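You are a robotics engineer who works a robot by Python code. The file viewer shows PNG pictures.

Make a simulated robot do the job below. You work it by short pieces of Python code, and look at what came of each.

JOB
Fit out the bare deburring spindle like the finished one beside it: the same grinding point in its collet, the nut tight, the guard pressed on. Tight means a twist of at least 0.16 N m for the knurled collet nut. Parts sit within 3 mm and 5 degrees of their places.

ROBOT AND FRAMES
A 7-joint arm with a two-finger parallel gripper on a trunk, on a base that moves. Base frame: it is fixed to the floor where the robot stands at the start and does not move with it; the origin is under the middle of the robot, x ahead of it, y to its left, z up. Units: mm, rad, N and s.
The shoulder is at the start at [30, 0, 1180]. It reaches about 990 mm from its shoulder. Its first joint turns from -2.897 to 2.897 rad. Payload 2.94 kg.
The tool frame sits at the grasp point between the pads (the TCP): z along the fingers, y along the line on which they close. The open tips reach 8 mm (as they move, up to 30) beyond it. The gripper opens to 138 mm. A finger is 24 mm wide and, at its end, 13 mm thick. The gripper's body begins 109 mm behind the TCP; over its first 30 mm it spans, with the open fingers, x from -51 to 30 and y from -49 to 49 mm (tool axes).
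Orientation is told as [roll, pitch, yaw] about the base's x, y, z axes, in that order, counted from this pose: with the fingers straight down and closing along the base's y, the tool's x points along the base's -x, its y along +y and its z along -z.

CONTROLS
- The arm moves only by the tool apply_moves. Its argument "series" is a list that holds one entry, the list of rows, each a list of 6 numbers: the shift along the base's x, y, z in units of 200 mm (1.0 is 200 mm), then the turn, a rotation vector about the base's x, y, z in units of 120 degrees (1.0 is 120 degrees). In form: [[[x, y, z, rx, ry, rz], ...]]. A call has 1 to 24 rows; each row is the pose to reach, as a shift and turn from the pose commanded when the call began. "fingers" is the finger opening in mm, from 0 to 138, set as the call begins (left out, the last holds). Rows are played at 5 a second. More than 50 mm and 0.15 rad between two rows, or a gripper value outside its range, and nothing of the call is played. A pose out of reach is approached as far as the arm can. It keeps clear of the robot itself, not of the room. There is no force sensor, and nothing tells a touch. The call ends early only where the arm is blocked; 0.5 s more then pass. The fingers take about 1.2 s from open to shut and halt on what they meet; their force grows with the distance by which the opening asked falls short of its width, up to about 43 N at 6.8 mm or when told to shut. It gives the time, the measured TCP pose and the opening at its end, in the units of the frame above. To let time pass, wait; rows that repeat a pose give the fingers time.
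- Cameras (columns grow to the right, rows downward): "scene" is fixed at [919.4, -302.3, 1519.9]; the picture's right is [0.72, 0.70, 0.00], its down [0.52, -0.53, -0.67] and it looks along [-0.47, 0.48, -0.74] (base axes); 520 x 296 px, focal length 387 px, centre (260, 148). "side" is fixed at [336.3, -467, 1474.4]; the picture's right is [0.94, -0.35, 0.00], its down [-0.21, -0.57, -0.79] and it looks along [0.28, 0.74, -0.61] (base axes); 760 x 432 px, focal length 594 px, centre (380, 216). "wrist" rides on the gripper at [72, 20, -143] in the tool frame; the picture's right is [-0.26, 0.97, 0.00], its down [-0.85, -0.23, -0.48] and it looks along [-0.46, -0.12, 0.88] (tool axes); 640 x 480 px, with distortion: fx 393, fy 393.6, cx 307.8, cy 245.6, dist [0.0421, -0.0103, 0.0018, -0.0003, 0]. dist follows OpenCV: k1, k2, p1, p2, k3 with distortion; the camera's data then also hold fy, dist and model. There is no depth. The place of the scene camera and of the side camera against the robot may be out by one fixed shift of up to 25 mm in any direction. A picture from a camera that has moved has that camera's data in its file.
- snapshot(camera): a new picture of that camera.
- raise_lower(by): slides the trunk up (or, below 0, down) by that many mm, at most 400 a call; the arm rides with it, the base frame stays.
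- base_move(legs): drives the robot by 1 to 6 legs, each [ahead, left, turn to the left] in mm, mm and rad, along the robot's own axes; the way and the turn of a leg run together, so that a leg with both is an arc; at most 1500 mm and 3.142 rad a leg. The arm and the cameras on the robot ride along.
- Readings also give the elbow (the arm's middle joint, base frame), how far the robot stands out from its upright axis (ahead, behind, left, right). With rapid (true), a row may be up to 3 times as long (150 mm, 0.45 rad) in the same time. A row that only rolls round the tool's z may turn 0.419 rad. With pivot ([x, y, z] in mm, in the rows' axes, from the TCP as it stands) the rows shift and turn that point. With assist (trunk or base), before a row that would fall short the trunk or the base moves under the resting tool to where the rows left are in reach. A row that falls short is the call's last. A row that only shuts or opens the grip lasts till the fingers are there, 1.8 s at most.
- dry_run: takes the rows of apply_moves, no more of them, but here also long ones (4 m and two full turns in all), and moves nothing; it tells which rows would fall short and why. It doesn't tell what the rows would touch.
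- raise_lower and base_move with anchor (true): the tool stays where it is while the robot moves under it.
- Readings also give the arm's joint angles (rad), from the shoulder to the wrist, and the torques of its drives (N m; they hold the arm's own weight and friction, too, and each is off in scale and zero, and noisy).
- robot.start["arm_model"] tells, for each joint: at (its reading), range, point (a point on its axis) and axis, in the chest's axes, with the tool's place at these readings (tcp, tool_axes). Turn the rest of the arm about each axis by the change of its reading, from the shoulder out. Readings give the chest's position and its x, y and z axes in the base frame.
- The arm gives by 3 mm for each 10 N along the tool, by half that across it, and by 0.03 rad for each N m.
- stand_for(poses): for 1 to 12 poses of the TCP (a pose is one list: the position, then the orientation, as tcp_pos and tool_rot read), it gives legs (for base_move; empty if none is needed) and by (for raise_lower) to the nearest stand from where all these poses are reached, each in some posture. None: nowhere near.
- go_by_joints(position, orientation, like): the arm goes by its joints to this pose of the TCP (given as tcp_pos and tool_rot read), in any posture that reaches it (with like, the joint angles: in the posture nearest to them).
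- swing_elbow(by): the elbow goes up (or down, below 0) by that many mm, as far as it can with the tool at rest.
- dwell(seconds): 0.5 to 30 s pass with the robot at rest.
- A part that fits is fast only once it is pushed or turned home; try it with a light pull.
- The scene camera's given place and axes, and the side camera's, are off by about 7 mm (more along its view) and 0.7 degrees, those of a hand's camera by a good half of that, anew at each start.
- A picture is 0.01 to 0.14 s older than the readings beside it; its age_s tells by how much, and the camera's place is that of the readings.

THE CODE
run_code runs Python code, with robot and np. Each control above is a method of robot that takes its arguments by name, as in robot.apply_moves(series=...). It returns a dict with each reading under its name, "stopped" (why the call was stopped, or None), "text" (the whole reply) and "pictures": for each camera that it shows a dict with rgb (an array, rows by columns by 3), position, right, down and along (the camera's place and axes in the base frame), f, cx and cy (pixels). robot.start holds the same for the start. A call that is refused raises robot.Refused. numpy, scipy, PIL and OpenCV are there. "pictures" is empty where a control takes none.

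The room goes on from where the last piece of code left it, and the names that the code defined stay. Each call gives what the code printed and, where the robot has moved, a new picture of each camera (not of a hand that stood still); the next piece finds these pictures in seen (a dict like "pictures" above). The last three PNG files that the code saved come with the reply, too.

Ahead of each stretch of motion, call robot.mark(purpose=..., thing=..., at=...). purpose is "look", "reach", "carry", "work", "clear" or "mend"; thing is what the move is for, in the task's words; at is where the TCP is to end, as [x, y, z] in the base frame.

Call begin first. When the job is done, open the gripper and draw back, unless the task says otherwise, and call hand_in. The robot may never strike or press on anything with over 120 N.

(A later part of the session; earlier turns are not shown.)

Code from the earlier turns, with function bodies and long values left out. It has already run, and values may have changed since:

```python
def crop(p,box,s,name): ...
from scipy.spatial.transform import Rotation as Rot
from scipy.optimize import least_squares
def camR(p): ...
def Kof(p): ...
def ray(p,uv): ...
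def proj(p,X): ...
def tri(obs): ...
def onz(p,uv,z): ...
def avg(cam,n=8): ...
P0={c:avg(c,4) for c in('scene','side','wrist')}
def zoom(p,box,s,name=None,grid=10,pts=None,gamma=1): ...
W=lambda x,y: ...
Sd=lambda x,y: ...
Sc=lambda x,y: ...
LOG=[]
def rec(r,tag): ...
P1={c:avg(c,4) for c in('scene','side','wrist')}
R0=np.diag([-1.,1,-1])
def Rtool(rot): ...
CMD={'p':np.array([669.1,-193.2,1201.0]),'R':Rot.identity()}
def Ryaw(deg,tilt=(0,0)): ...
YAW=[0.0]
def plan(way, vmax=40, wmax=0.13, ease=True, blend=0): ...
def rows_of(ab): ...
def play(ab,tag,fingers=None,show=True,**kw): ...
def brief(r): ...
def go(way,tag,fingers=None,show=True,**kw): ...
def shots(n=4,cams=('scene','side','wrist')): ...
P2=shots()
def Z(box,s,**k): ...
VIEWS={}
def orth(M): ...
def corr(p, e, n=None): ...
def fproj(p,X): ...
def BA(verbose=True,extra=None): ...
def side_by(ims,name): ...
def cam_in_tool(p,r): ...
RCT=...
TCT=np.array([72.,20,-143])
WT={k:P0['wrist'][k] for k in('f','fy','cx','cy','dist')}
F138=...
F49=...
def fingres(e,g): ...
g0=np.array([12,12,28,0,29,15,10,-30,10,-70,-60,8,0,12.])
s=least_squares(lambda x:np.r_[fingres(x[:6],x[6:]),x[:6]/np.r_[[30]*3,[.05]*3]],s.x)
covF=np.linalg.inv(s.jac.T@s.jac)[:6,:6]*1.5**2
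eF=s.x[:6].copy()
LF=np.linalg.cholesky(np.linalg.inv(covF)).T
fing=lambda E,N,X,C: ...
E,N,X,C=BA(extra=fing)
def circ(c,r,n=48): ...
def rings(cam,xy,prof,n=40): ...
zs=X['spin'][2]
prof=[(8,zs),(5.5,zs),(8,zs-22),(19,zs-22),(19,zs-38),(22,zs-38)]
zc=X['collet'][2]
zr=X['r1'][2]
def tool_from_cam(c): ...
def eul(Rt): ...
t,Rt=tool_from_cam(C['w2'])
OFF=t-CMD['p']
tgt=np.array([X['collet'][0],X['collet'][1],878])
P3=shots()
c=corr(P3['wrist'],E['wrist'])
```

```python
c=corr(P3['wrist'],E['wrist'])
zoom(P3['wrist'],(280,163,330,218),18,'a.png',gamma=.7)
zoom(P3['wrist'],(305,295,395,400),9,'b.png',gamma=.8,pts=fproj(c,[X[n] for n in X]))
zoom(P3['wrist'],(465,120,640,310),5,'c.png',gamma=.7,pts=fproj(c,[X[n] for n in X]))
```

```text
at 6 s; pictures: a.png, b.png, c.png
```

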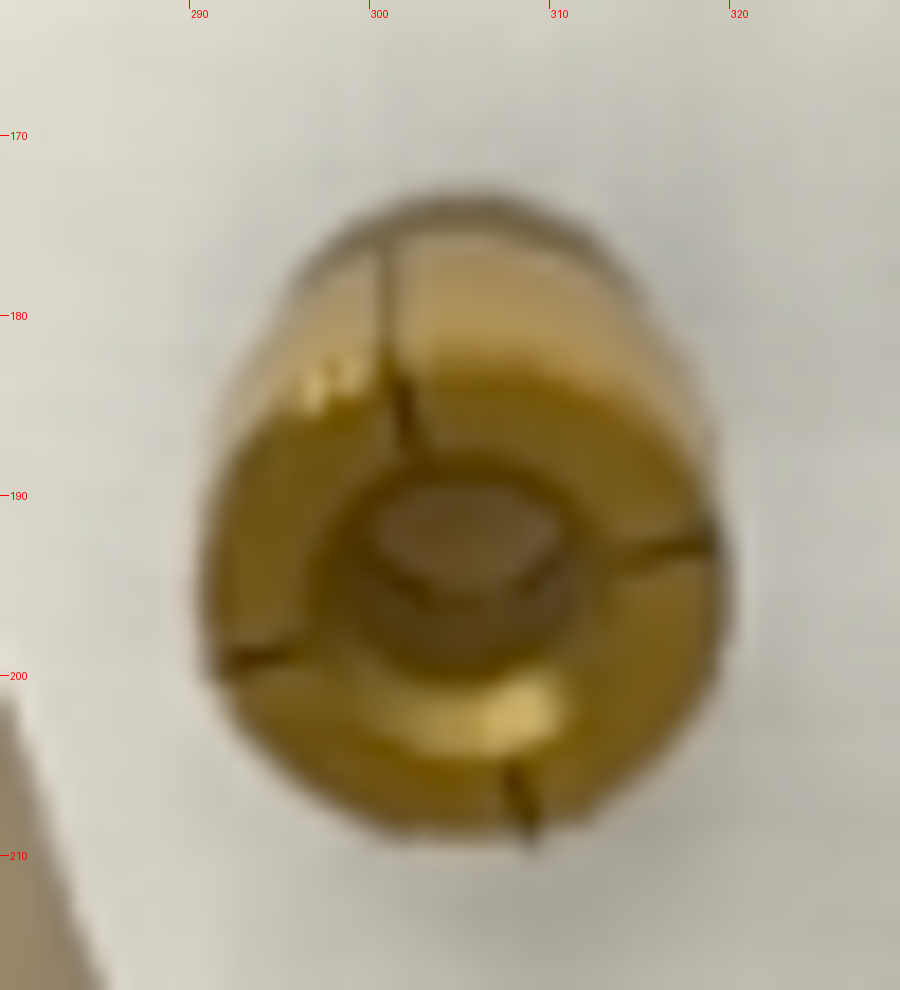

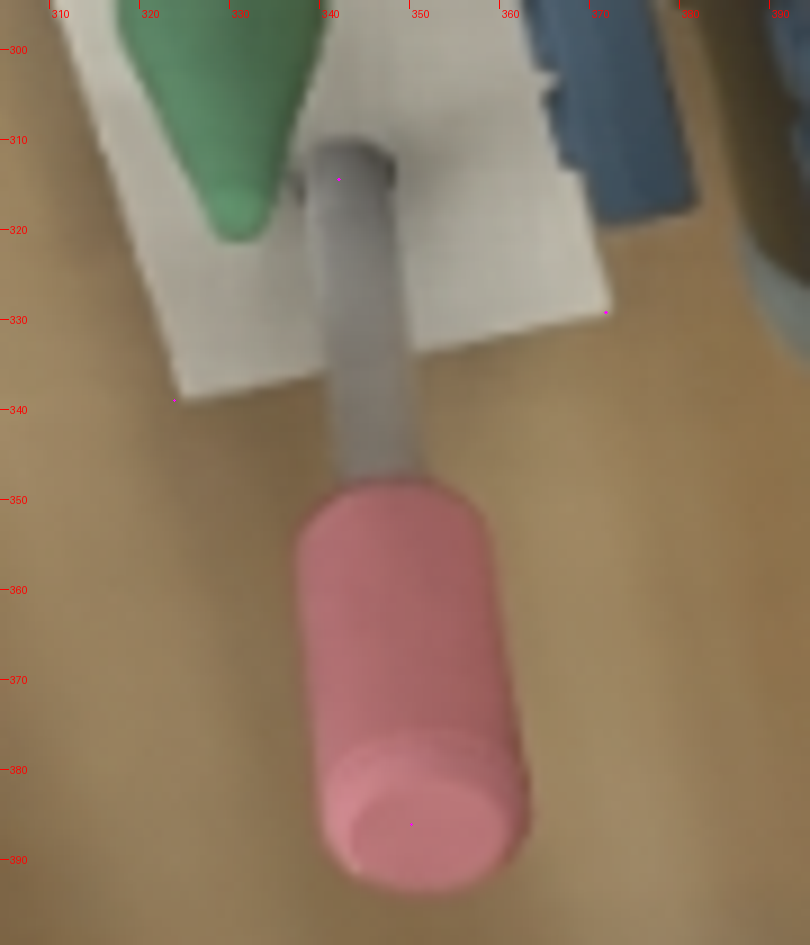

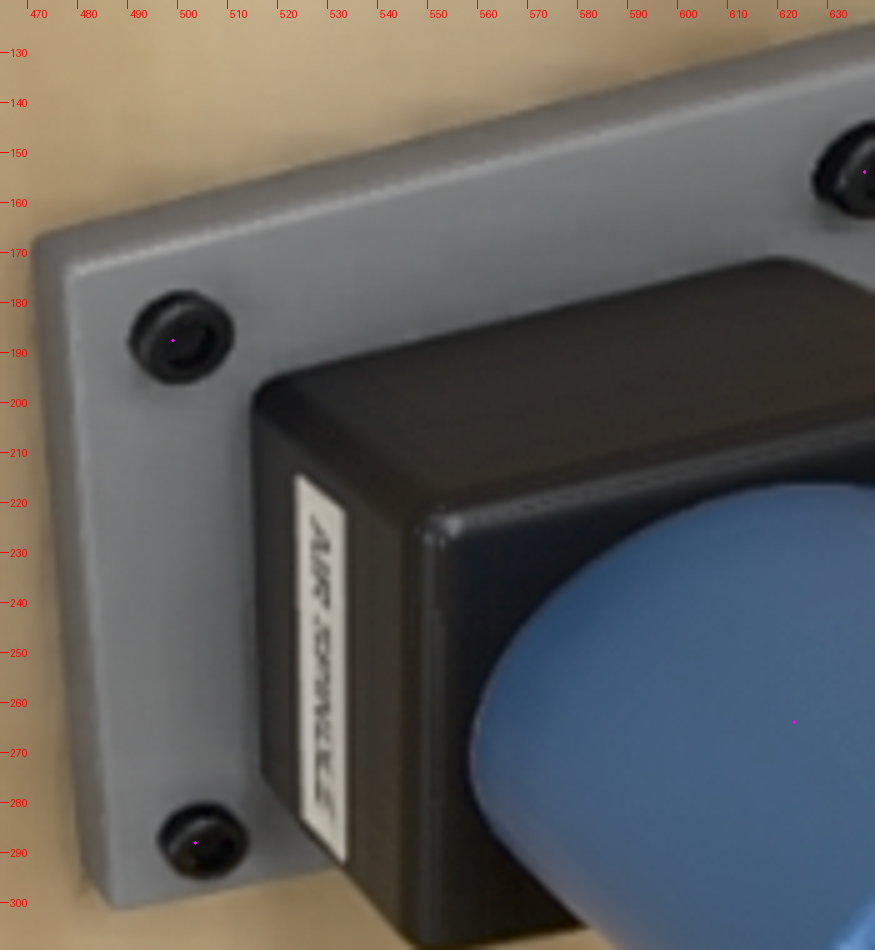

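```python
VIEWS['w3']=(P3['wrist'],{**Z((220,130),5,r1=(238,163),r2=(536,82),gh=(531,626)),**Z((280,163),18,collet=(465,605)),
 **Z((305,295),9,r3=(182,403),r4=(614,311),pink=(428,828),ph=(346,181)),**Z((465,120),5,b1=(182,337),b2=(203,842))})
E,N,X,C=BA(extra=fing)
t,Rt=tool_from_cam(C['w3']);print(t,eul(Rt),'off',t-CMD['p'])
zc=X['collet'][2];zr=X['r1'][2]
prof=[(7.25,zc-1),(7.25,zc-8),(5.5,zr),(3.1,zc-1),(4.2,zc+.5)]
zoom(P3['wrist'],(280,163,330,218),18,'a.png',gamma=.7,pts=rings(C['w3'],X['collet'],prof))
zoom(C['side'],(455,345,490,375),25,'b.png',gamma=.7,pts=rings(C['side'],X['collet'],prof[:3]))
zoom(C['w0'],(315,232,340,258),30,'c.png',gamma=.7,pts=rings(C['w0'],X['collet'],prof[:3]))
```

```text
wrist [2.   1.36 3.88] [-0.35 -0.75  1.3 ]
scene [ 2.81 -4.39 -6.38] [ -0.47  -0.84 -20.44]
side [ 5.07 -2.26 -5.6 ] [-3.13  2.08  5.1 ]
sd wrist [0.26 0.74 1.41] [1.96 1.58 1.03]
w2 [-0.17  0.03 -0.04] [ 0.    0.79 -0.9 ]
w1 [-0.05  0.15 -0.05] [ 0.18 -0.16  1.2 ]
w0 [0.35 0.03 0.34] [ 0.02 -0.85  0.66]
w3 [-0.14 -0.21 -0.28] [-0.12 -0.62 -1.24]
b1 [725.98  35.36 814.58] [0.84 0.71 1.96]
b2 [779.88  -6.03 814.59] [0.97 0.73 1.96]
b3 [767.07  89.27 814.61] [0.95 0.81 1.97]
b4 [821.02  47.82 814.6 ] [1.15 0.94 1.97]
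c1 [437.48 156.57 815.91] [0.86 1.05 2.39]
c2 [530.12 278.74 815.57] [1.01 1.42 2.56]
collet [640.2  -26.13 835.58] [0.71 0.64 1.9 ]
f1 [891.92  71.9  814.6 ] [1.29 0.9  1.97]
f2 [945.77  30.83 814.59] [1.5  0.93 1.97]
f3 [933.26 125.95 814.6 ] [1.52 1.09 1.97]
fin [938.95  77.65 982.42] [1.46 1.25 2.05]
gh [675.78 -53.38 818.41] [0.76 0.68 1.89]
guard [641.53 144.62 859.79] [0.89 0.9  2.06]
nut [545.79 157.8  826.87] [0.88 0.98 2.24]
ph [711.71 -80.83 818.45] [0.82 0.72 1.89]
pink [711.12 -80.54 876.39] [0.77 0.67 1.81]
r1 [617.16 -28.58 818.45] [0.71 0.65 1.88]
r2 [636.44  -3.32 818.42] [0.71 0.65 1.89]
r3 [ 715.12 -103.79  818.44] [0.84 0.75 1.89]
r4 [734.65 -78.23 818.43] [0.87 0.73 1.89]
spin [773.34  41.55 936.49] [0.91 0.66 1.8 ]
w2 rms 0.14 []
w1 rms 0.2 []
w0 rms 0.17 []
scene rms 0.12 []
side rms 0.17 []
w3 rms 0.1 []
[639.81 -27.26 877.8 ] [  0.14   0.06 -37.4 ] off [-1.6   1.49 -0.49]
at 6 s; pictures: a.png, b.png, c.png
```

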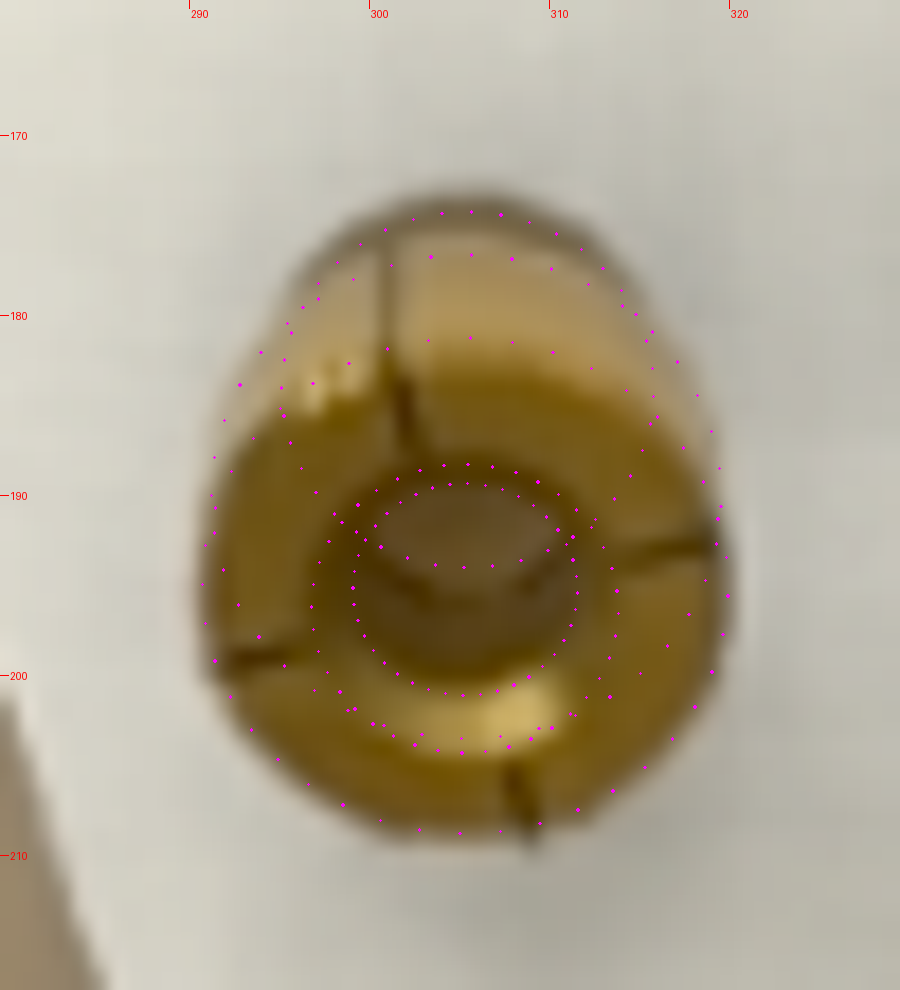

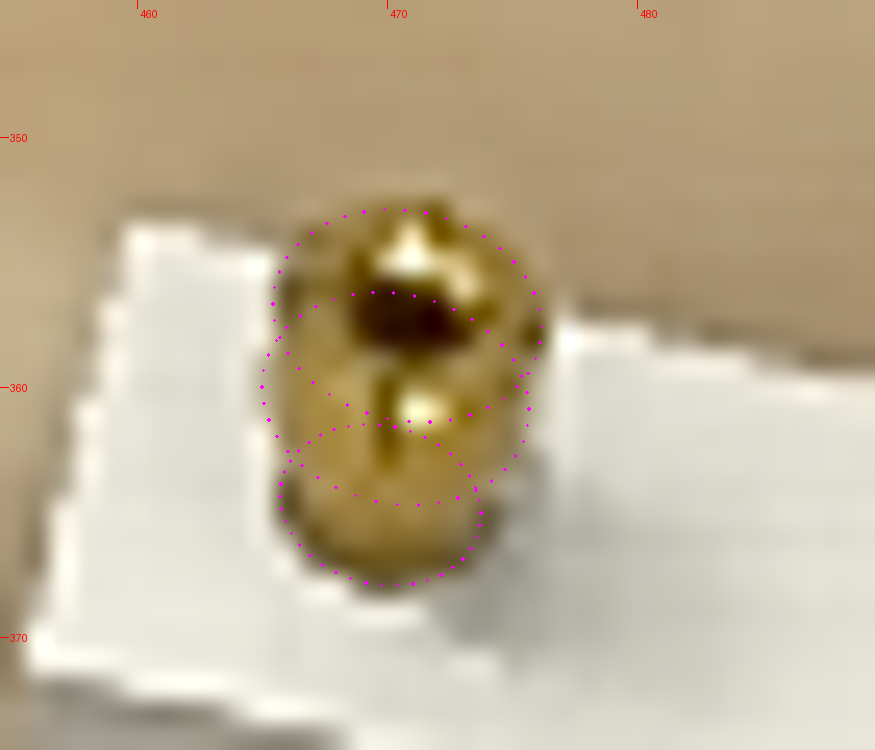

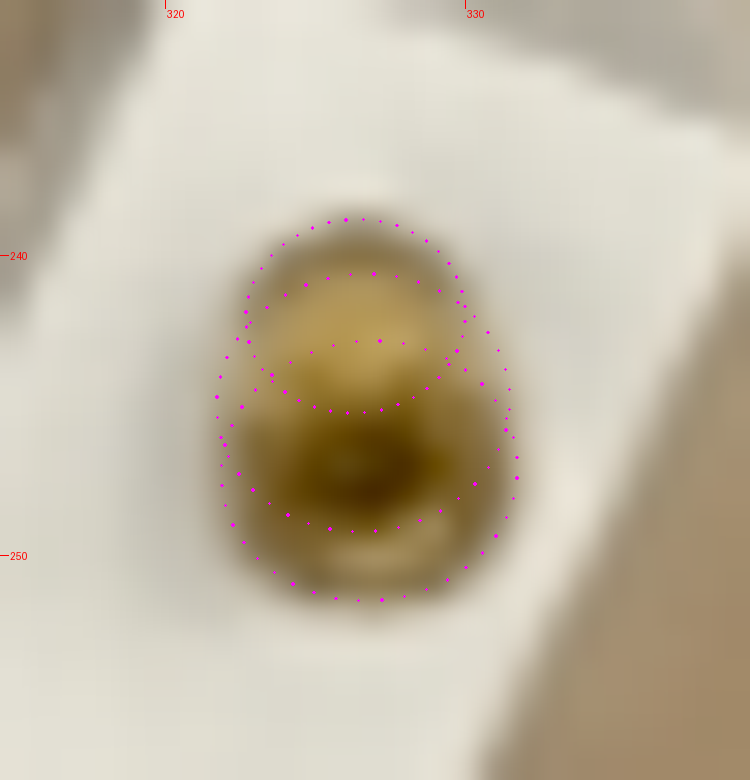

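```python
OFF=t-CMD['p']
tgt=np.array([X['collet'][0],X['collet'][1],858.0])
robot.mark(purpose='reach',thing='collet',at=list(tgt))
r=go([(tgt-OFF,-37.5)],'collet_down',fingers=26,vmax=12)
P4a=shots(2,('wrist',))
def hold(fingers,tag,n=1):
    return play(np.tile(np.r_[CMD['p'],YAW[0]],(n,1)),tag,fingers=fingers)
def pnp(p,obs):
    c0=corr(p,E['wrist'])
    ns=list(obs)
    f=lambda n:np.r_[((fproj(corr(p,E['wrist'],n),[X[k] for k in ns])-np.array([obs[k] for k in ns]))/.3).ravel(),n/np.r_[[.8]*3,[.002]*3]]
    s=least_squares(f,np.zeros(6),x_scale=[1,1,1,.003,.003,.003]);return corr(p,E['wrist'],s.x),s.fun[:-6]*.3
r=hold(0,'collet_grip')
P4=shots()
c=corr(P4['wrist'],E['wrist'])
side_by([zoom(q['wrist'],(255,160,365,290),6,gamma=.8) for q in(P4a,P4)],'a.png')
zoom(P4['wrist'],(255,160,405,430),4,'b.png',gamma=.8,pts=fproj(c,[X[n] for n in X]))
```

```text
t 7.0 cmd [641.8  -27.62 858.49 -37.5 ] tcp [641.4, -28.1, 859.5] rot [0.001, 0.0, -0.651] open 25.6 
  q [-0.157, 0.681, 0.295, 2.103, -0.463, 0.419, 1.471] 
  tq [-0.42, -15.76, 3.07, -2.74, -0.07, 0.08, 0.17] chest [236.4, -194.2, 1179.3]
t 7.8 cmd [641.8  -27.62 858.49 -37.5 ] tcp [641.3, -28.1, 859.5] rot [0.001, 0.0, -0.651] open 15.2 
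  q [-0.157, 0.681, 0.295, 2.103, -0.463, 0.419, 1.471] 
  tq [-0.11, -15.53, 3.3, -3.08, -0.01, 0.13, 0.13] chest [236.4, -194.2, 1179.3]
at 8 s; pictures: scene, wrist, side, a.png, b.png
```

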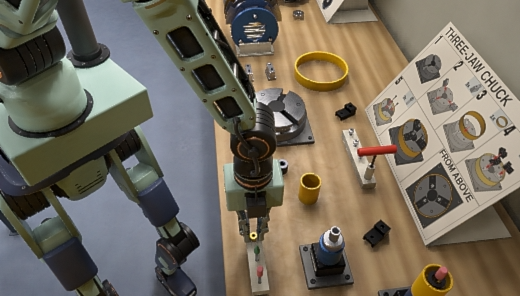

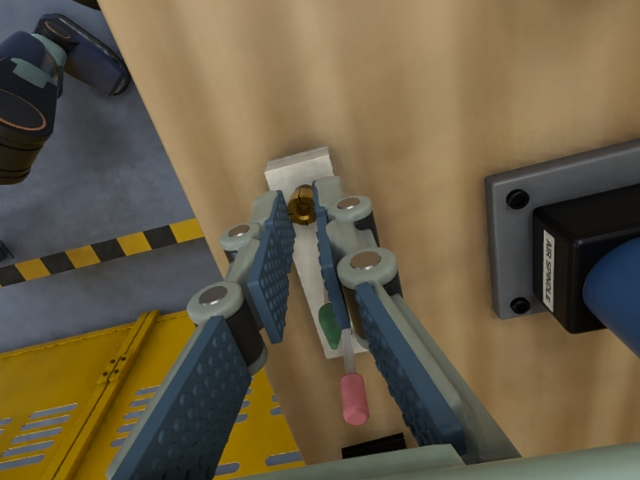

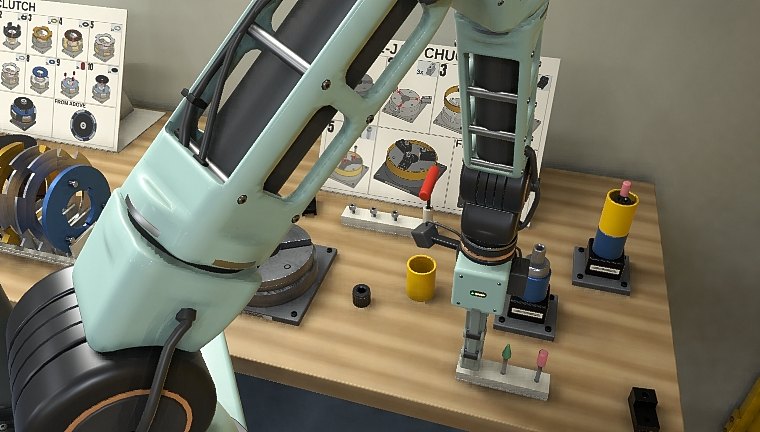

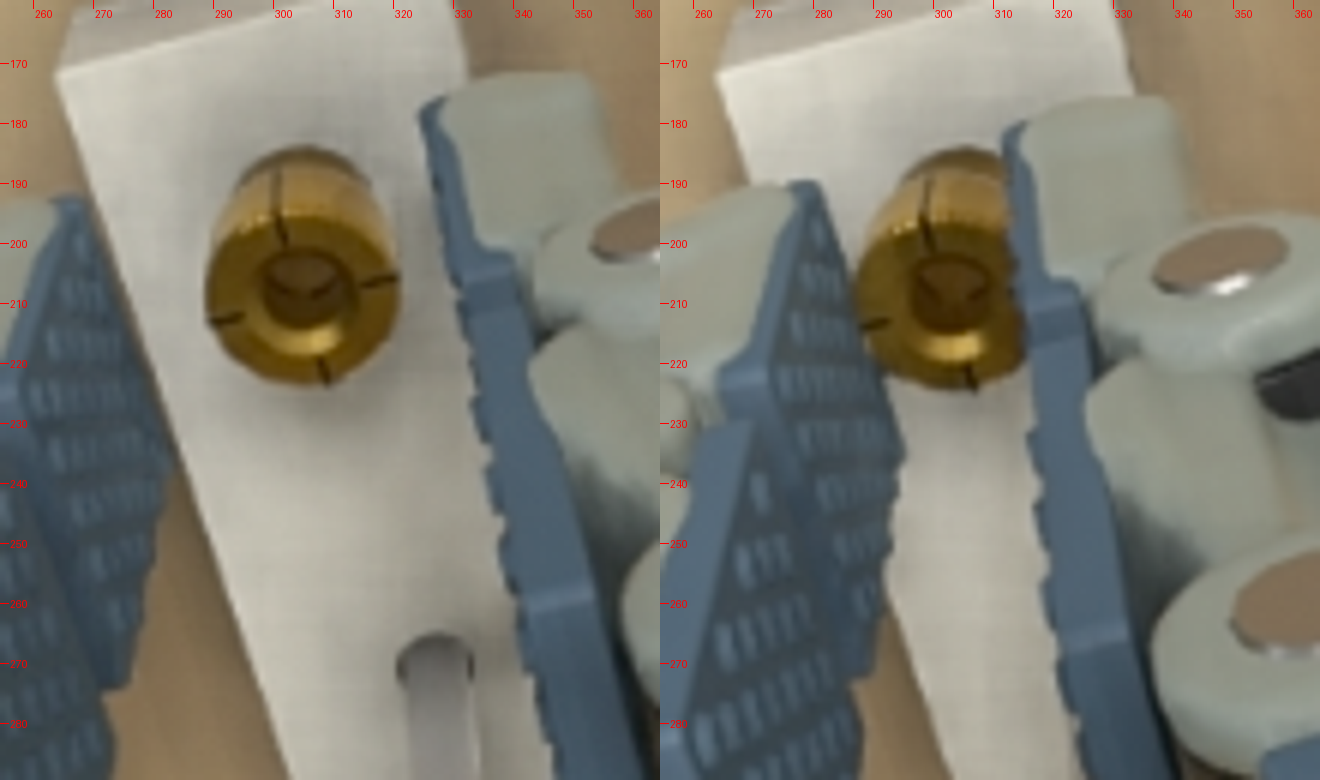

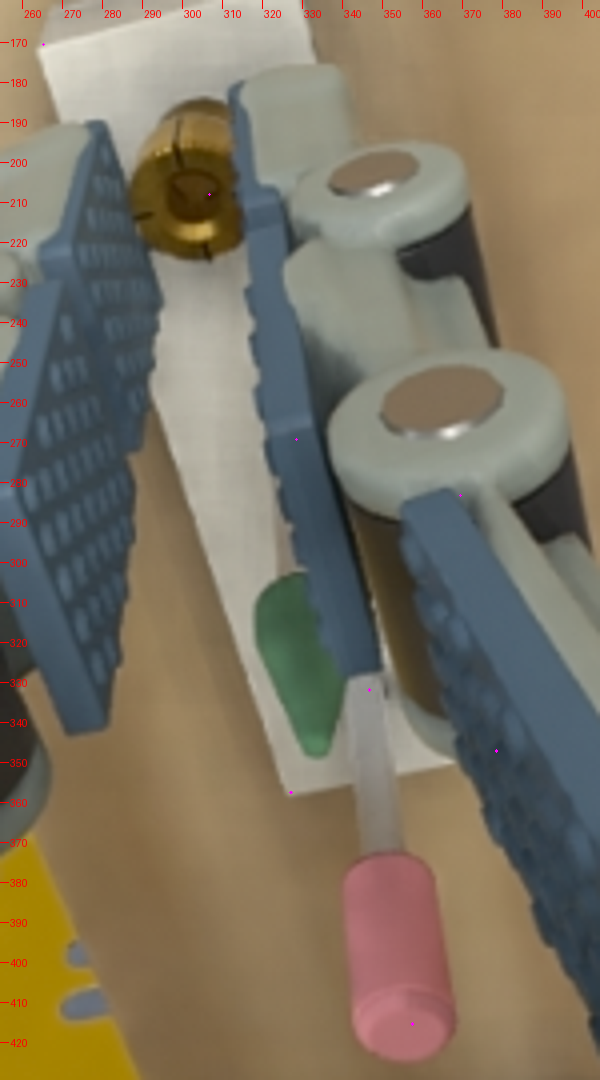

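```python
X['spin_']=X['spin'].copy()
tgt=np.array([X['spin'][0],X['spin'][1],1003.0])
robot.mark(purpose='carry',thing='collet',at=list(tgt))
p=CMD['p'].copy()
a=plan([(p+[0,0,24],-37.5)],vmax=12)[:-1]
way=[(p+[0,0,75],-37.5),(np.r_[p[:2]+.35*(tgt[:2]-p[:2]),1012],-37.5),(tgt-OFF+[0,0,12],-37.5),(tgt-OFF,-37.5)]
ab=plan(way,vmax=28,blend=14)
ab=np.vstack([np.r_[p+[0,0,3],-37.5],np.r_[p+[0,0,10],-37.5],ab[ab[:,2]>p[2]+16]])
print(ab)
r=play(ab,'collet_over')
P5=shots()
c=corr(P5['wrist'],E['wrist'])
zoom(P5['wrist'],(245,130,365,260),8,'a.png',gamma=.8,pts=fproj(c,[X[n] for n in X]))
side_by([zoom(P5['side'],(515,200,570,275),12,gamma=.8),zoom(P5['scene'],(315,190,360,250),15,gamma=.8)],'b.png')
```

```text
[[ 641.8   -27.62  861.49  -37.5 ]
 [ 641.8   -27.62  868.49  -37.5 ]
 [ 641.8   -27.62  885.5   -37.5 ]
 [ 641.8   -27.62  912.51  -37.5 ]
 [ 645.57  -25.64  938.9   -37.5 ]
 [ 658.35  -18.92  961.71  -37.5 ]
 [ 671.55  -11.97  984.22  -37.5 ]
 [ 685.47   -4.68 1006.11  -37.5 ]
 [ 708.22    6.76 1012.82  -37.5 ]
 [ 732.37   18.82 1013.78  -37.5 ]
 [ 756.52   30.87 1014.75  -37.5 ]
 [ 773.13   39.16 1009.88  -37.5 ]
 [ 774.94   40.07 1003.49  -37.5 ]]
t 10.8 cmd [ 774.94   40.07 1003.49  -37.5 ] tcp [772.8, 39.3, 1005.4] rot [0.001, 0.0, -0.651] open 15.2 
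  q [-0.136, 0.703, 0.429, 1.499, -0.323, 1.011, 1.304] 
  tq [-0.11, -19.37, 4.02, -5.7, -0.07, 0.09, 0.18] chest [236.4, -194.2, 1179.9]
at 11 s; pictures: scene, wrist, side, a.png, b.png
```

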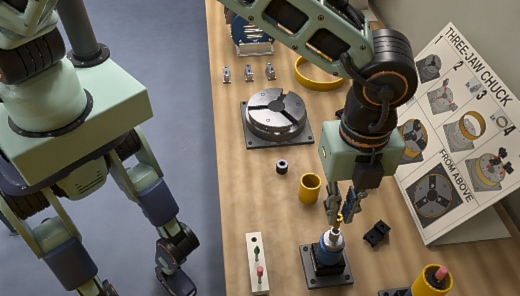

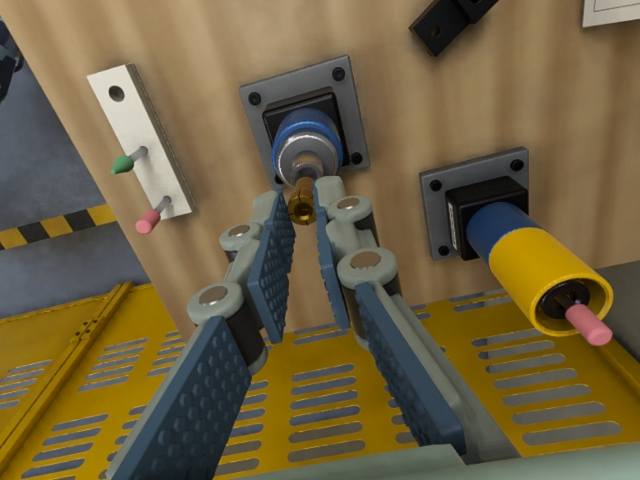

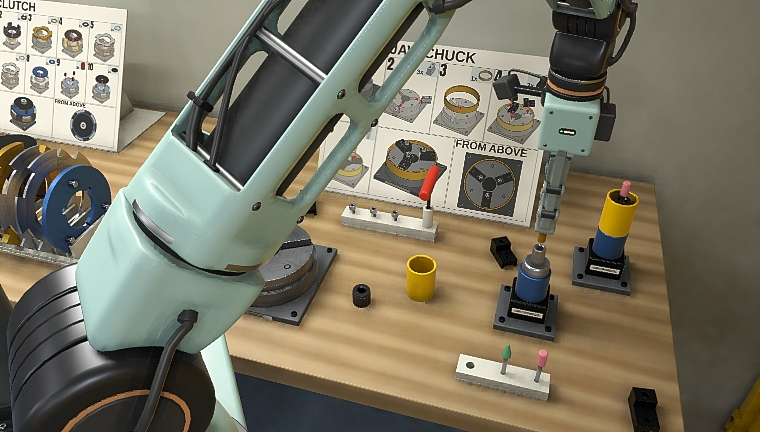

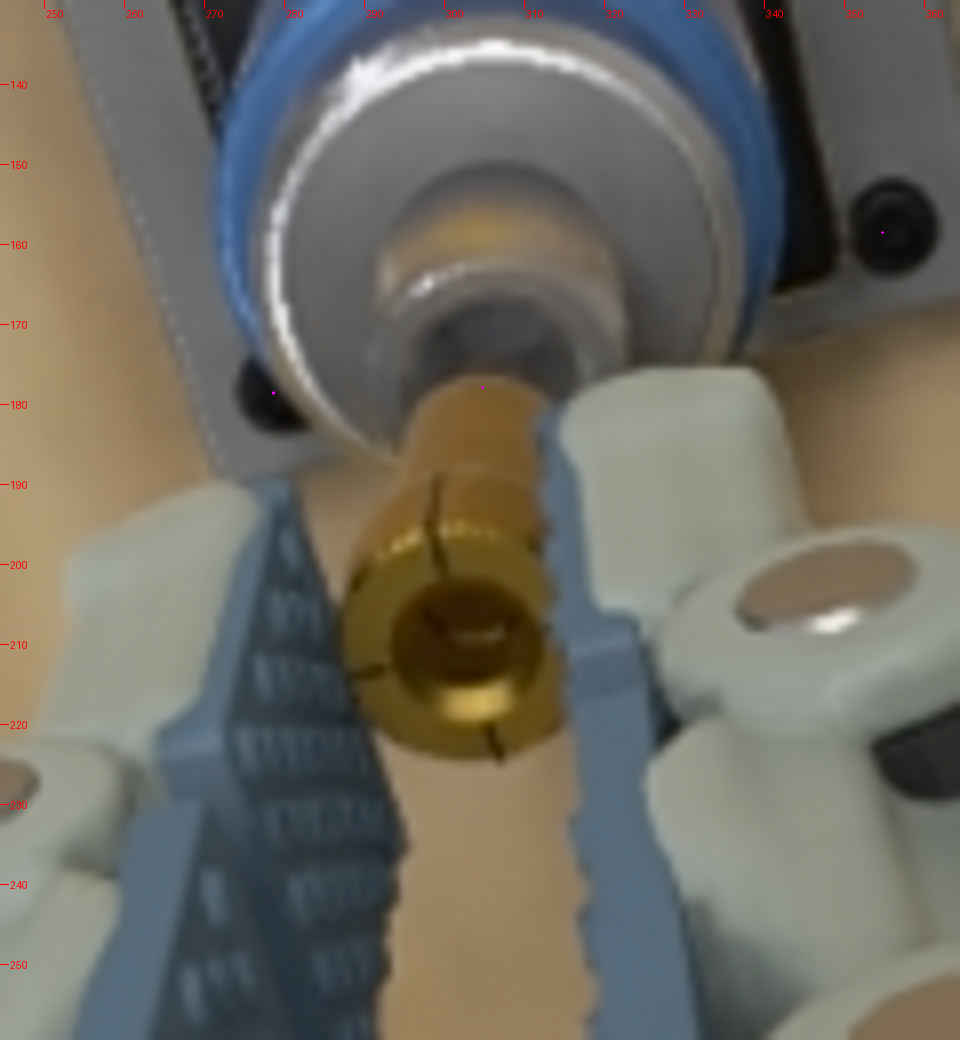

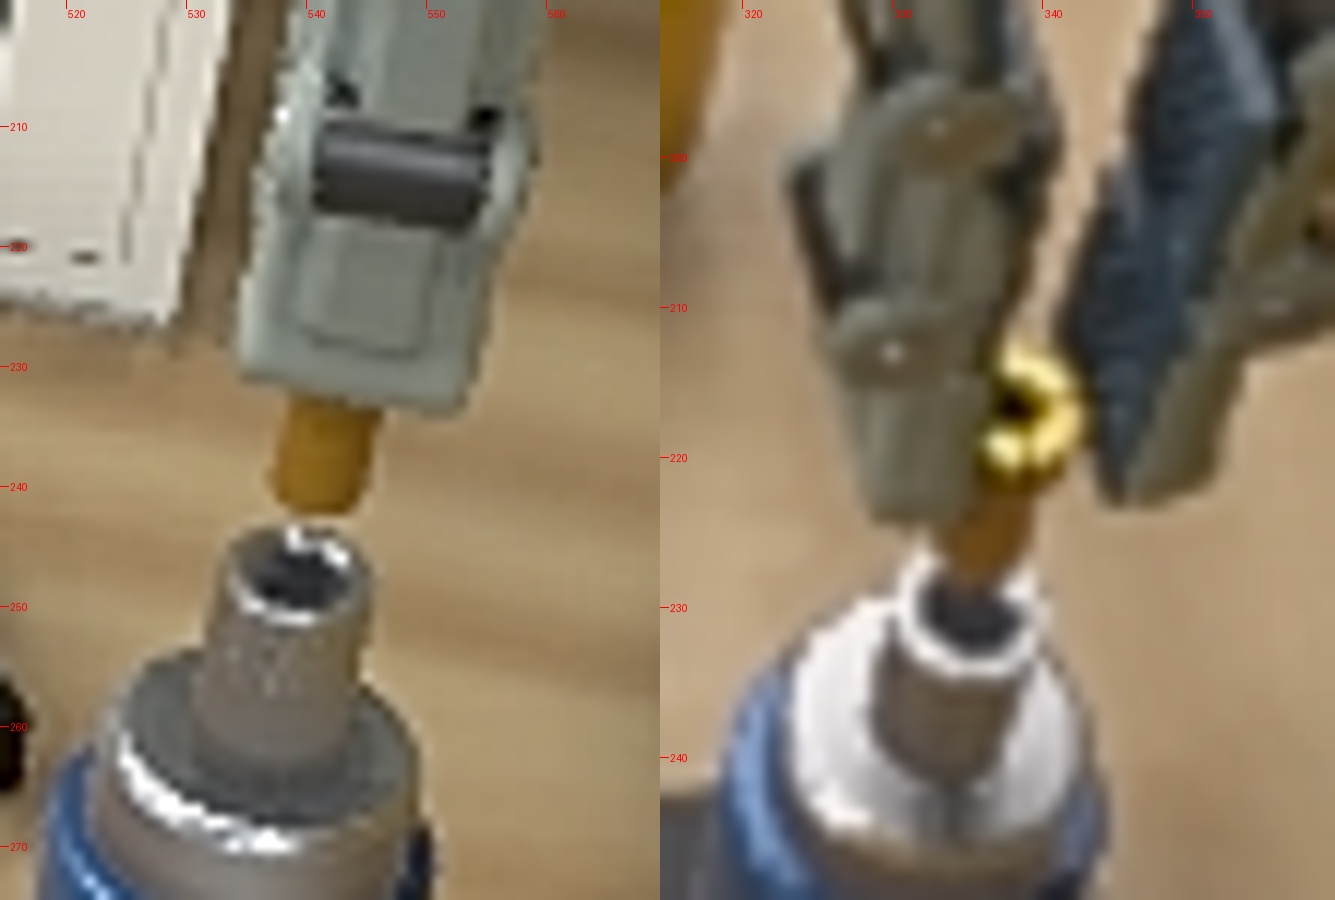

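```python
c=corr(P5['wrist'],E['wrist']);pp=fproj(c,[X[n] for n in X])
zoom(P5['wrist'],(75,50,205,245),5,'a.png',gamma=.8,pts=pp)
zoom(P5['wrist'],(230,45,380,195),6,'b.png',gamma=.7,pts=pp)
zoom(P5['wrist'],(415,140,630,355),5,'c.png',gamma=.7,pts=pp)
```

```text
at 11 s; pictures: a.png, b.png, c.png
```

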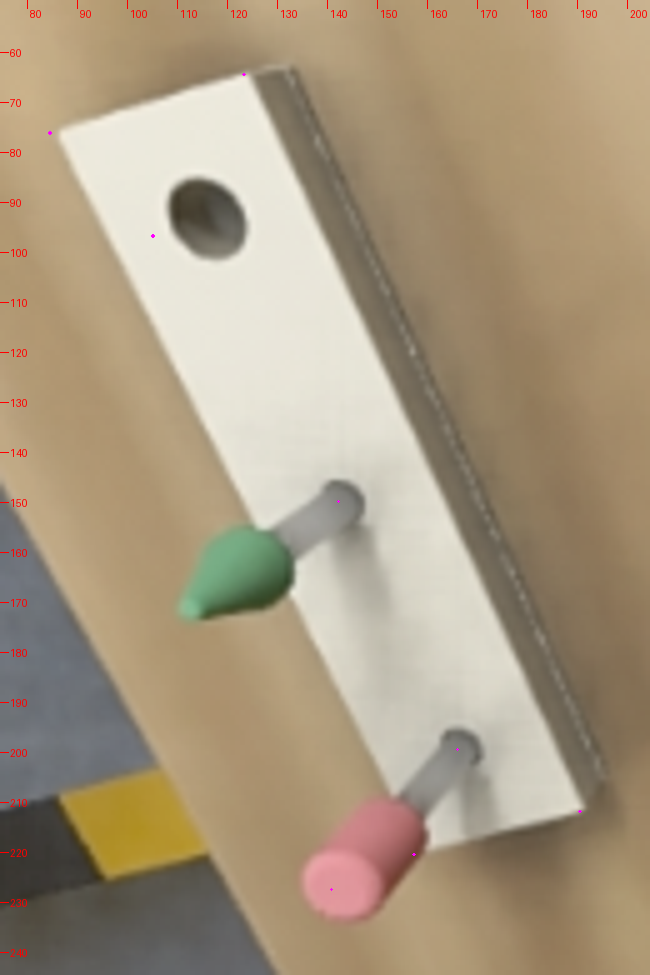

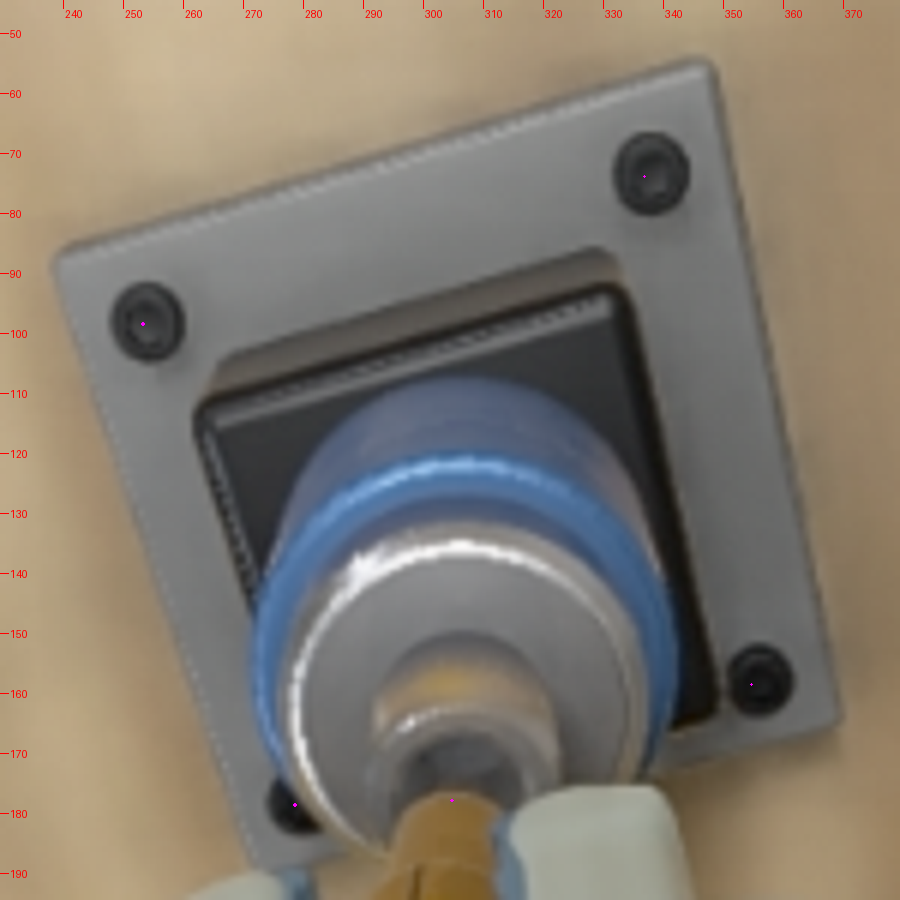

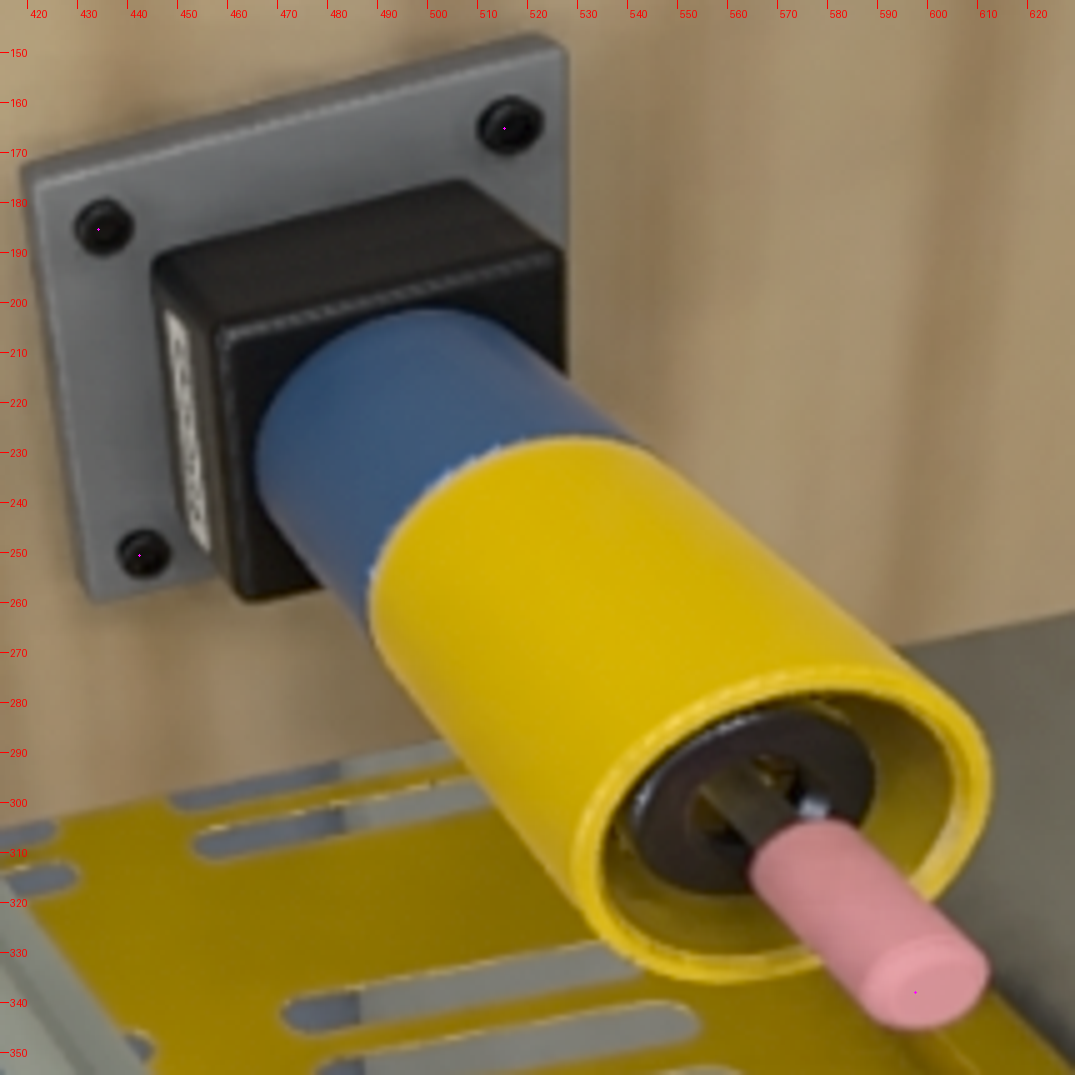

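```python
VIEWS['w5']=(P5['wrist'],{**Z((75,50),5,r1=(57,132),r2=(250,72),r4=(585,810),gh=(341,502),ph=(461,749),pink=(340,887)),
 **Z((230,45),6,b1=(148,322),b3=(652,173),b4=(759,681)),**Z((415,140),5,f1=(104,227),f2=(144,553),f3=(511,126),fin=(930,986))})
E,N,X,C=BA(extra=fing)
t,Rt=tool_from_cam(C['w5']);print(t,eul(Rt),'off',t-CMD['p'])
print('bolt centre',np.mean([X[k] for k in('b1','b2','b3','b4')],0))
def cres(cam,pts,ctr,r,axis=None):
    # signed px distance of picked pixels from a projected circle
    P=circ((0,0,0),r,360)
    if axis is not None: P=P@Rot.from_rotvec([axis[0],axis[1],0]).as_matrix().T
    q=fproj(cam,P+ctr);cen=q.mean(0);out=[]
    for u in np.atleast_2d(pts):
        i=np.argmin(((q-u)**2).sum(1));tg=q[(i+1)%360]-q[i-1];n=np.array([tg[1],-tg[0]])/np.linalg.norm(tg)
        if n@(q[i]-cen)<0:n=-n
        out.append(n@(u-q[i]))
    return np.array(out)
def ZP(box,s,*pts): return np.array([(box[0]+x/s-.5,box[1]+y/s-.5) for x,y in pts])
zs=X['spin'][2]
SP=[(8.5,zs-.5),(5.7,zs-1),(8.5,zs-25),(19,zs-27),(19,zs-39),(22.5,zs-40),(22.5,zs-90)]
zoom(C['w5'],(265,100,350,195),11,'a.png',gamma=.8,pts=rings(C['w5'],X['spin'],SP))
zoom(C['w2'],(470,155,610,275),8,'b.png',gamma=.7,pts=rings(C['w2'],X['spin'],SP))
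zoom(C['side'],(505,235,565,310),14,'c.png',gamma=.7,pts=rings(C['side'],X['spin'],SP))
```

```text
wrist [1.99 1.38 3.89] [-0.19 -0.69  1.25]
scene [ 3.8  -4.41 -7.18] [ -0.31  -1.86 -20.48]
side [ 5.41 -2.03 -5.95] [-2.77  1.58  5.01]
sd wrist [0.25 0.73 1.41] [1.79 1.49 1.01]
w2 [-0.08  0.21 -0.05] [ 0.09  0.89 -0.65]
w1 [0.04 0.15 0.01] [ 0.32 -0.32  1.32]
w0 [0.3  0.06 0.42] [ 0.14 -0.93  0.95]
w3 [-0.05  0.02 -0.45] [-0.28 -0.59 -1.06]
w5 [-0.22 -0.44  0.03] [-0.01  0.24 -0.63]
b1 [726.09  35.59 814.35] [0.69 0.63 1.83]
b2 [780.06  -5.79 814.34] [0.8  0.66 1.84]
b3 [767.26  89.63 814.34] [0.76 0.69 1.84]
b4 [821.26  48.27 814.34] [0.88 0.72 1.84]
c1 [437.36 156.72 815.89] [0.8  0.99 2.29]
c2 [529.99 278.97 815.57] [0.92 1.31 2.43]
collet [640.31 -25.94 835.36] [0.62 0.59 1.82]
f1 [892.17  72.26 814.35] [1.04 0.76 1.84]
f2 [945.97  31.16 814.34] [1.21 0.8  1.84]
f3 [933.58 126.37 814.35] [1.19 0.87 1.84]
fin [939.55  78.45 982.03] [1.18 0.71 1.75]
gh [675.86 -53.27 818.22] [0.65 0.62 1.79]
guard [641.56 144.9  859.66] [0.8  0.82 1.96]
nut [545.73 158.02 826.79] [0.81 0.92 2.14]
ph [711.83 -80.69 818.24] [0.69 0.66 1.79]
pink [711.39 -80.38 876.01] [0.64 0.61 1.73]
r1 [617.29 -28.39 818.21] [0.62 0.59 1.79]
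r2 [636.54  -3.09 818.19] [0.62 0.59 1.79]
r3 [ 715.28 -103.62  818.2 ] [0.72 0.69 1.79]
r4 [734.8  -78.03 818.2 ] [0.72 0.66 1.79]
spin [773.55  41.82 936.31] [0.78 0.58 1.74]
w2 rms 0.14 []
w1 rms 0.2 []
w0 rms 0.17 []
scene rms 0.12 []
side rms 0.17 []
w3 rms 0.12 []
w5 rms 0.15 []
[ 773.44   39.63 1004.11] [  0.11   0.07 -37.31] off [-1.5  -0.44  0.62]
bolt centre [773.66  41.92 814.34]
at 11 s; pictures: a.png, b.png, c.png
```

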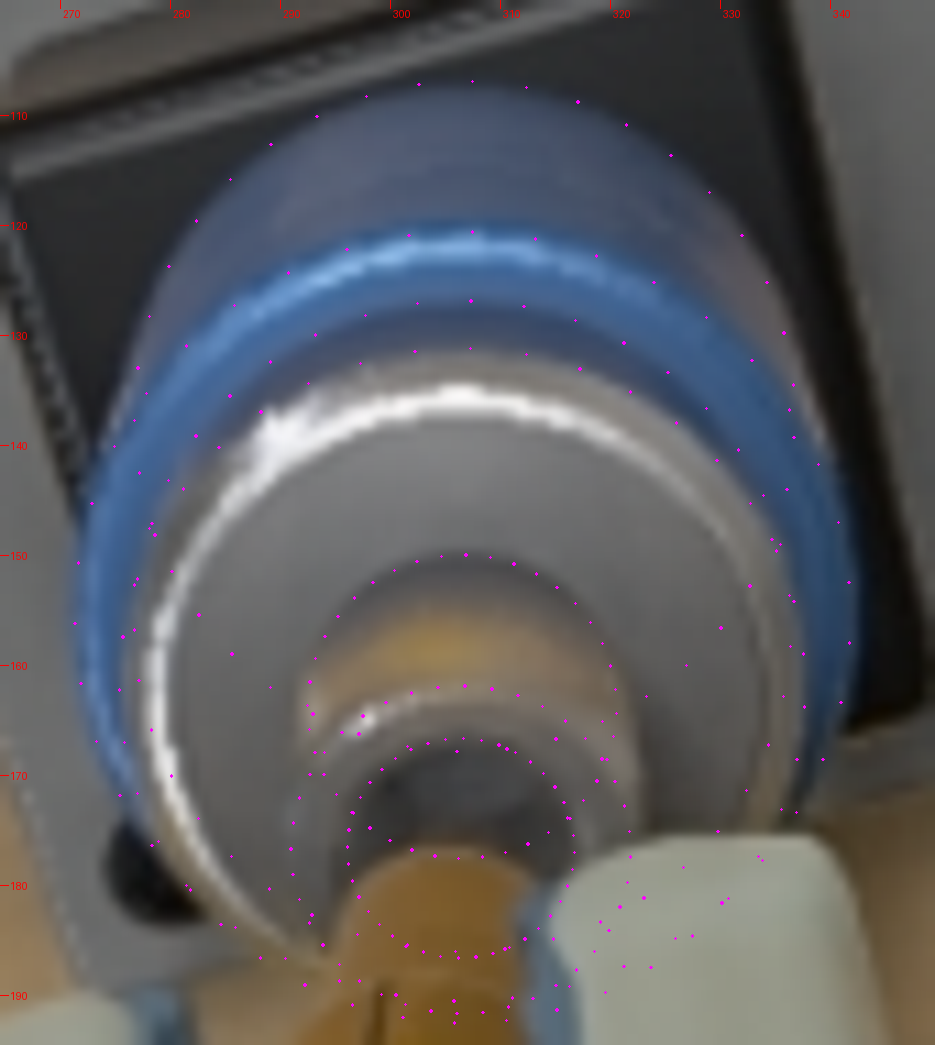

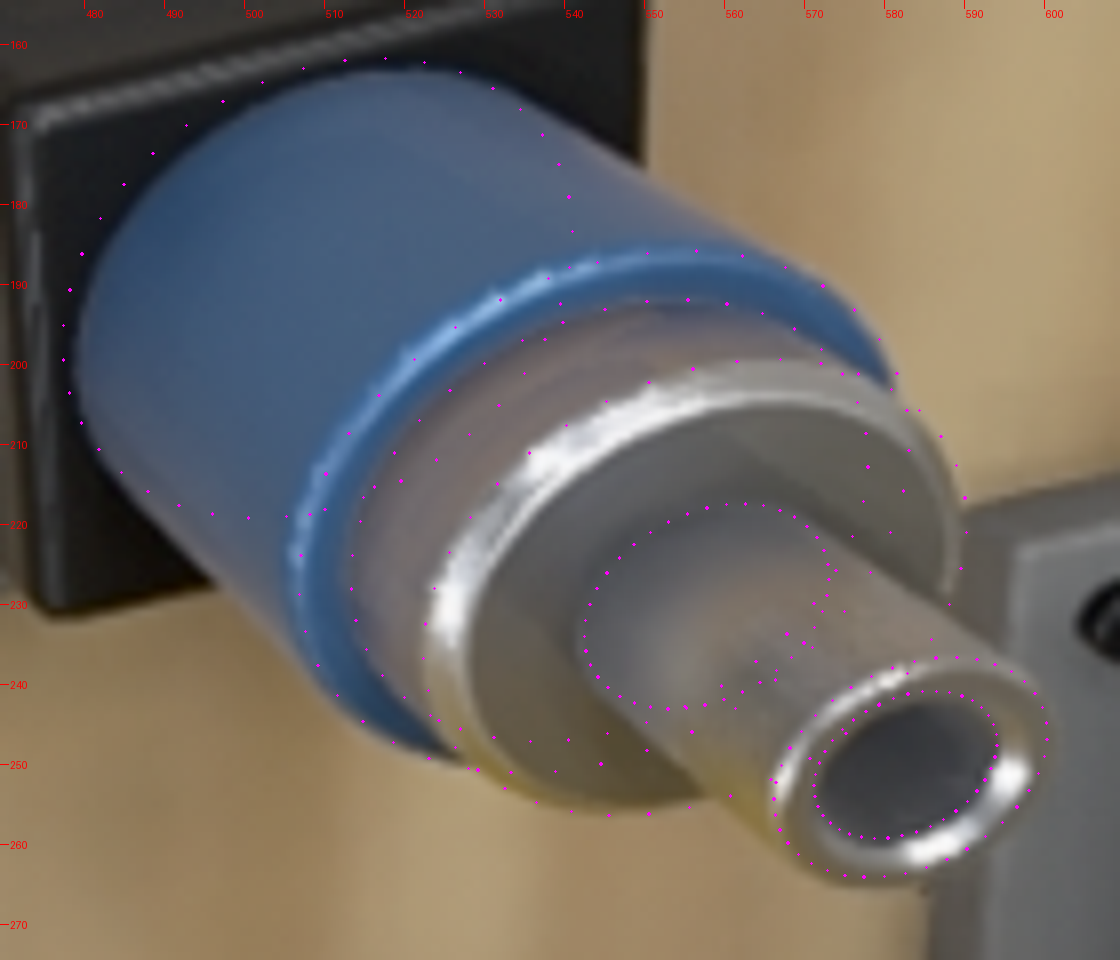

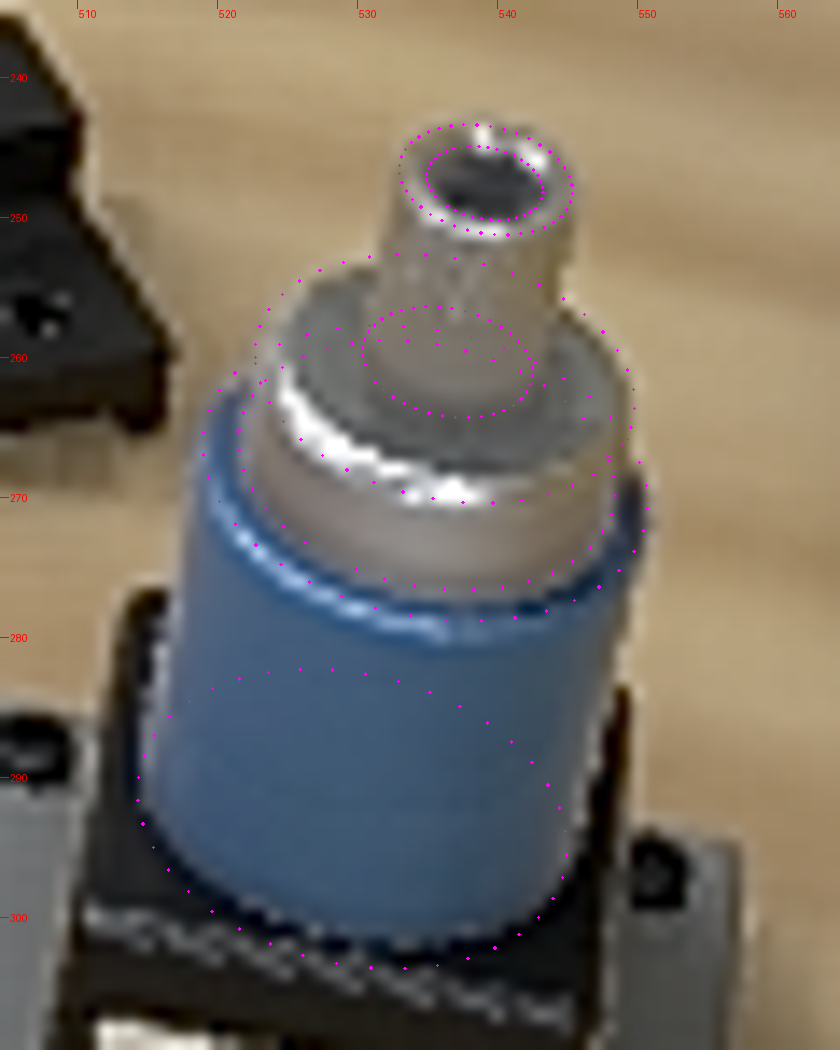

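```python
from scipy.spatial import ConvexHull
def solid(cam,top,tilt,prof,n=90):
    P=np.vstack([circ((0,0,z),r,n) for r,z in prof])@Rot.from_rotvec([tilt[0],tilt[1],0]).as_matrix().T+top
    return fproj(cam,P)
def silres(cam,pts,top,tilt,prof):
    q=solid(cam,top,tilt,prof);eq=ConvexHull(q).equations
    return (np.atleast_2d(pts)@eq[:,:2].T+eq[:,2]).max(1)
def silpts(cam,top,tilt,prof):
    q=solid(cam,top,tilt,prof,60);h=q[ConvexHull(q).vertices];out=[]
    for a,b in zip(h,np.roll(h,-1,0)):
        n=max(1,int(np.linalg.norm(b-a)/1.2));out+=[a+(b-a)*k/n for k in range(n)]
    return np.array(out)
cs=corr(P5['side'],E['side']);cc=corr(P5['scene'],E['scene']);cw=C['w5']
wh=ZP((245,130),8,(343,622),(352,680),(400,738),(470,760),(540,742),(360,565))
wb=ZP((245,130),8,(410,425),(430,396),(480,374),(525,390),(399,468))
sb=ZP((515,200),12,(281,430),(275,480),(378,420),(368,470),(360,497),(320,516),(290,507))
cb=ZP((315,190),15,(278,545),(374,520),(320,597),(355,575))
ct=ZP((315,190),15,(360,408))[0]
def f(x):
    top,tilt,L,rb=x[:3],x[3:5],x[5],x[6]
    body=[(5.5,-15),(5.5,-L+1),(5.5-rb,-L)]
    return np.r_[silres(cw,wh,top,tilt,[(7.4,-1.5),(7.2,-7)])/.25,silres(cw,wb,top,tilt,body)/.25,silres(cs,sb,top,tilt,body)/.25,silres(cc,cb,top,tilt,body)/.4,(fproj(cc,top)[0]-ct)/.3,(rb-.7)/.5,(top[2]-(t[2]-22.5))/1.]
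s=least_squares(f,[773.4,39.6,981.5,0,0,33,.7],x_scale=[1,1,1,.02,.02,1,1]);print(s.x,np.degrees(s.x[3:5]),s.fun)
print(np.sqrt(np.diag(np.linalg.inv(s.jac.T@s.jac))))
x=s.x;bot=x[:3]+Rot.from_rotvec([x[3],x[4],0]).apply([0,0,-x[5]]);print('bottom',bot,'in tool',Rt.T@(x[:3]-t),Rt.T@(bot-t))
body=[(5.5,-15),(5.5,-x[5]+1),(5.5-x[6],-x[5])];head=[(7.4,-1.5),(7.2,-7)]
pp=lambda c:np.vstack([silpts(c,x[:3],x[3:5],body),silpts(c,x[:3],x[3:5],head)])
zoom(P5['wrist'],(280,165,330,230),15,'a.png',gamma=.8,pts=pp(cw))
side_by([zoom(P5['side'],(525,220,560,260),18,gamma=.8,pts=pp(cs)),zoom(P5['scene'],(322,205,352,240),20,gamma=.8,pts=pp(cc))],'b.png')
```

```text
[773.2   40.34 980.8    0.03  -0.    31.13   0.38] [ 1.79 -0.14] [ 0.56 -0.44  0.09  0.42 -0.48 -0.73 -0.89  0.18  1.62 -1.58 -0.03 -0.83 -1.52 -1.51 -0.81 -0.72  0.3   0.34 -0.49 -1.2   1.61 -0.57  0.11 -0.72
 -0.63 -0.8 ]
[0.14 0.21 0.42 0.01 0.01 0.53 0.34]
bottom [773.28  41.31 949.69] in tool [ 0.59  0.37 23.31] [ 1.08  1.13 54.43]
at 11 s; pictures: a.png, b.png
```

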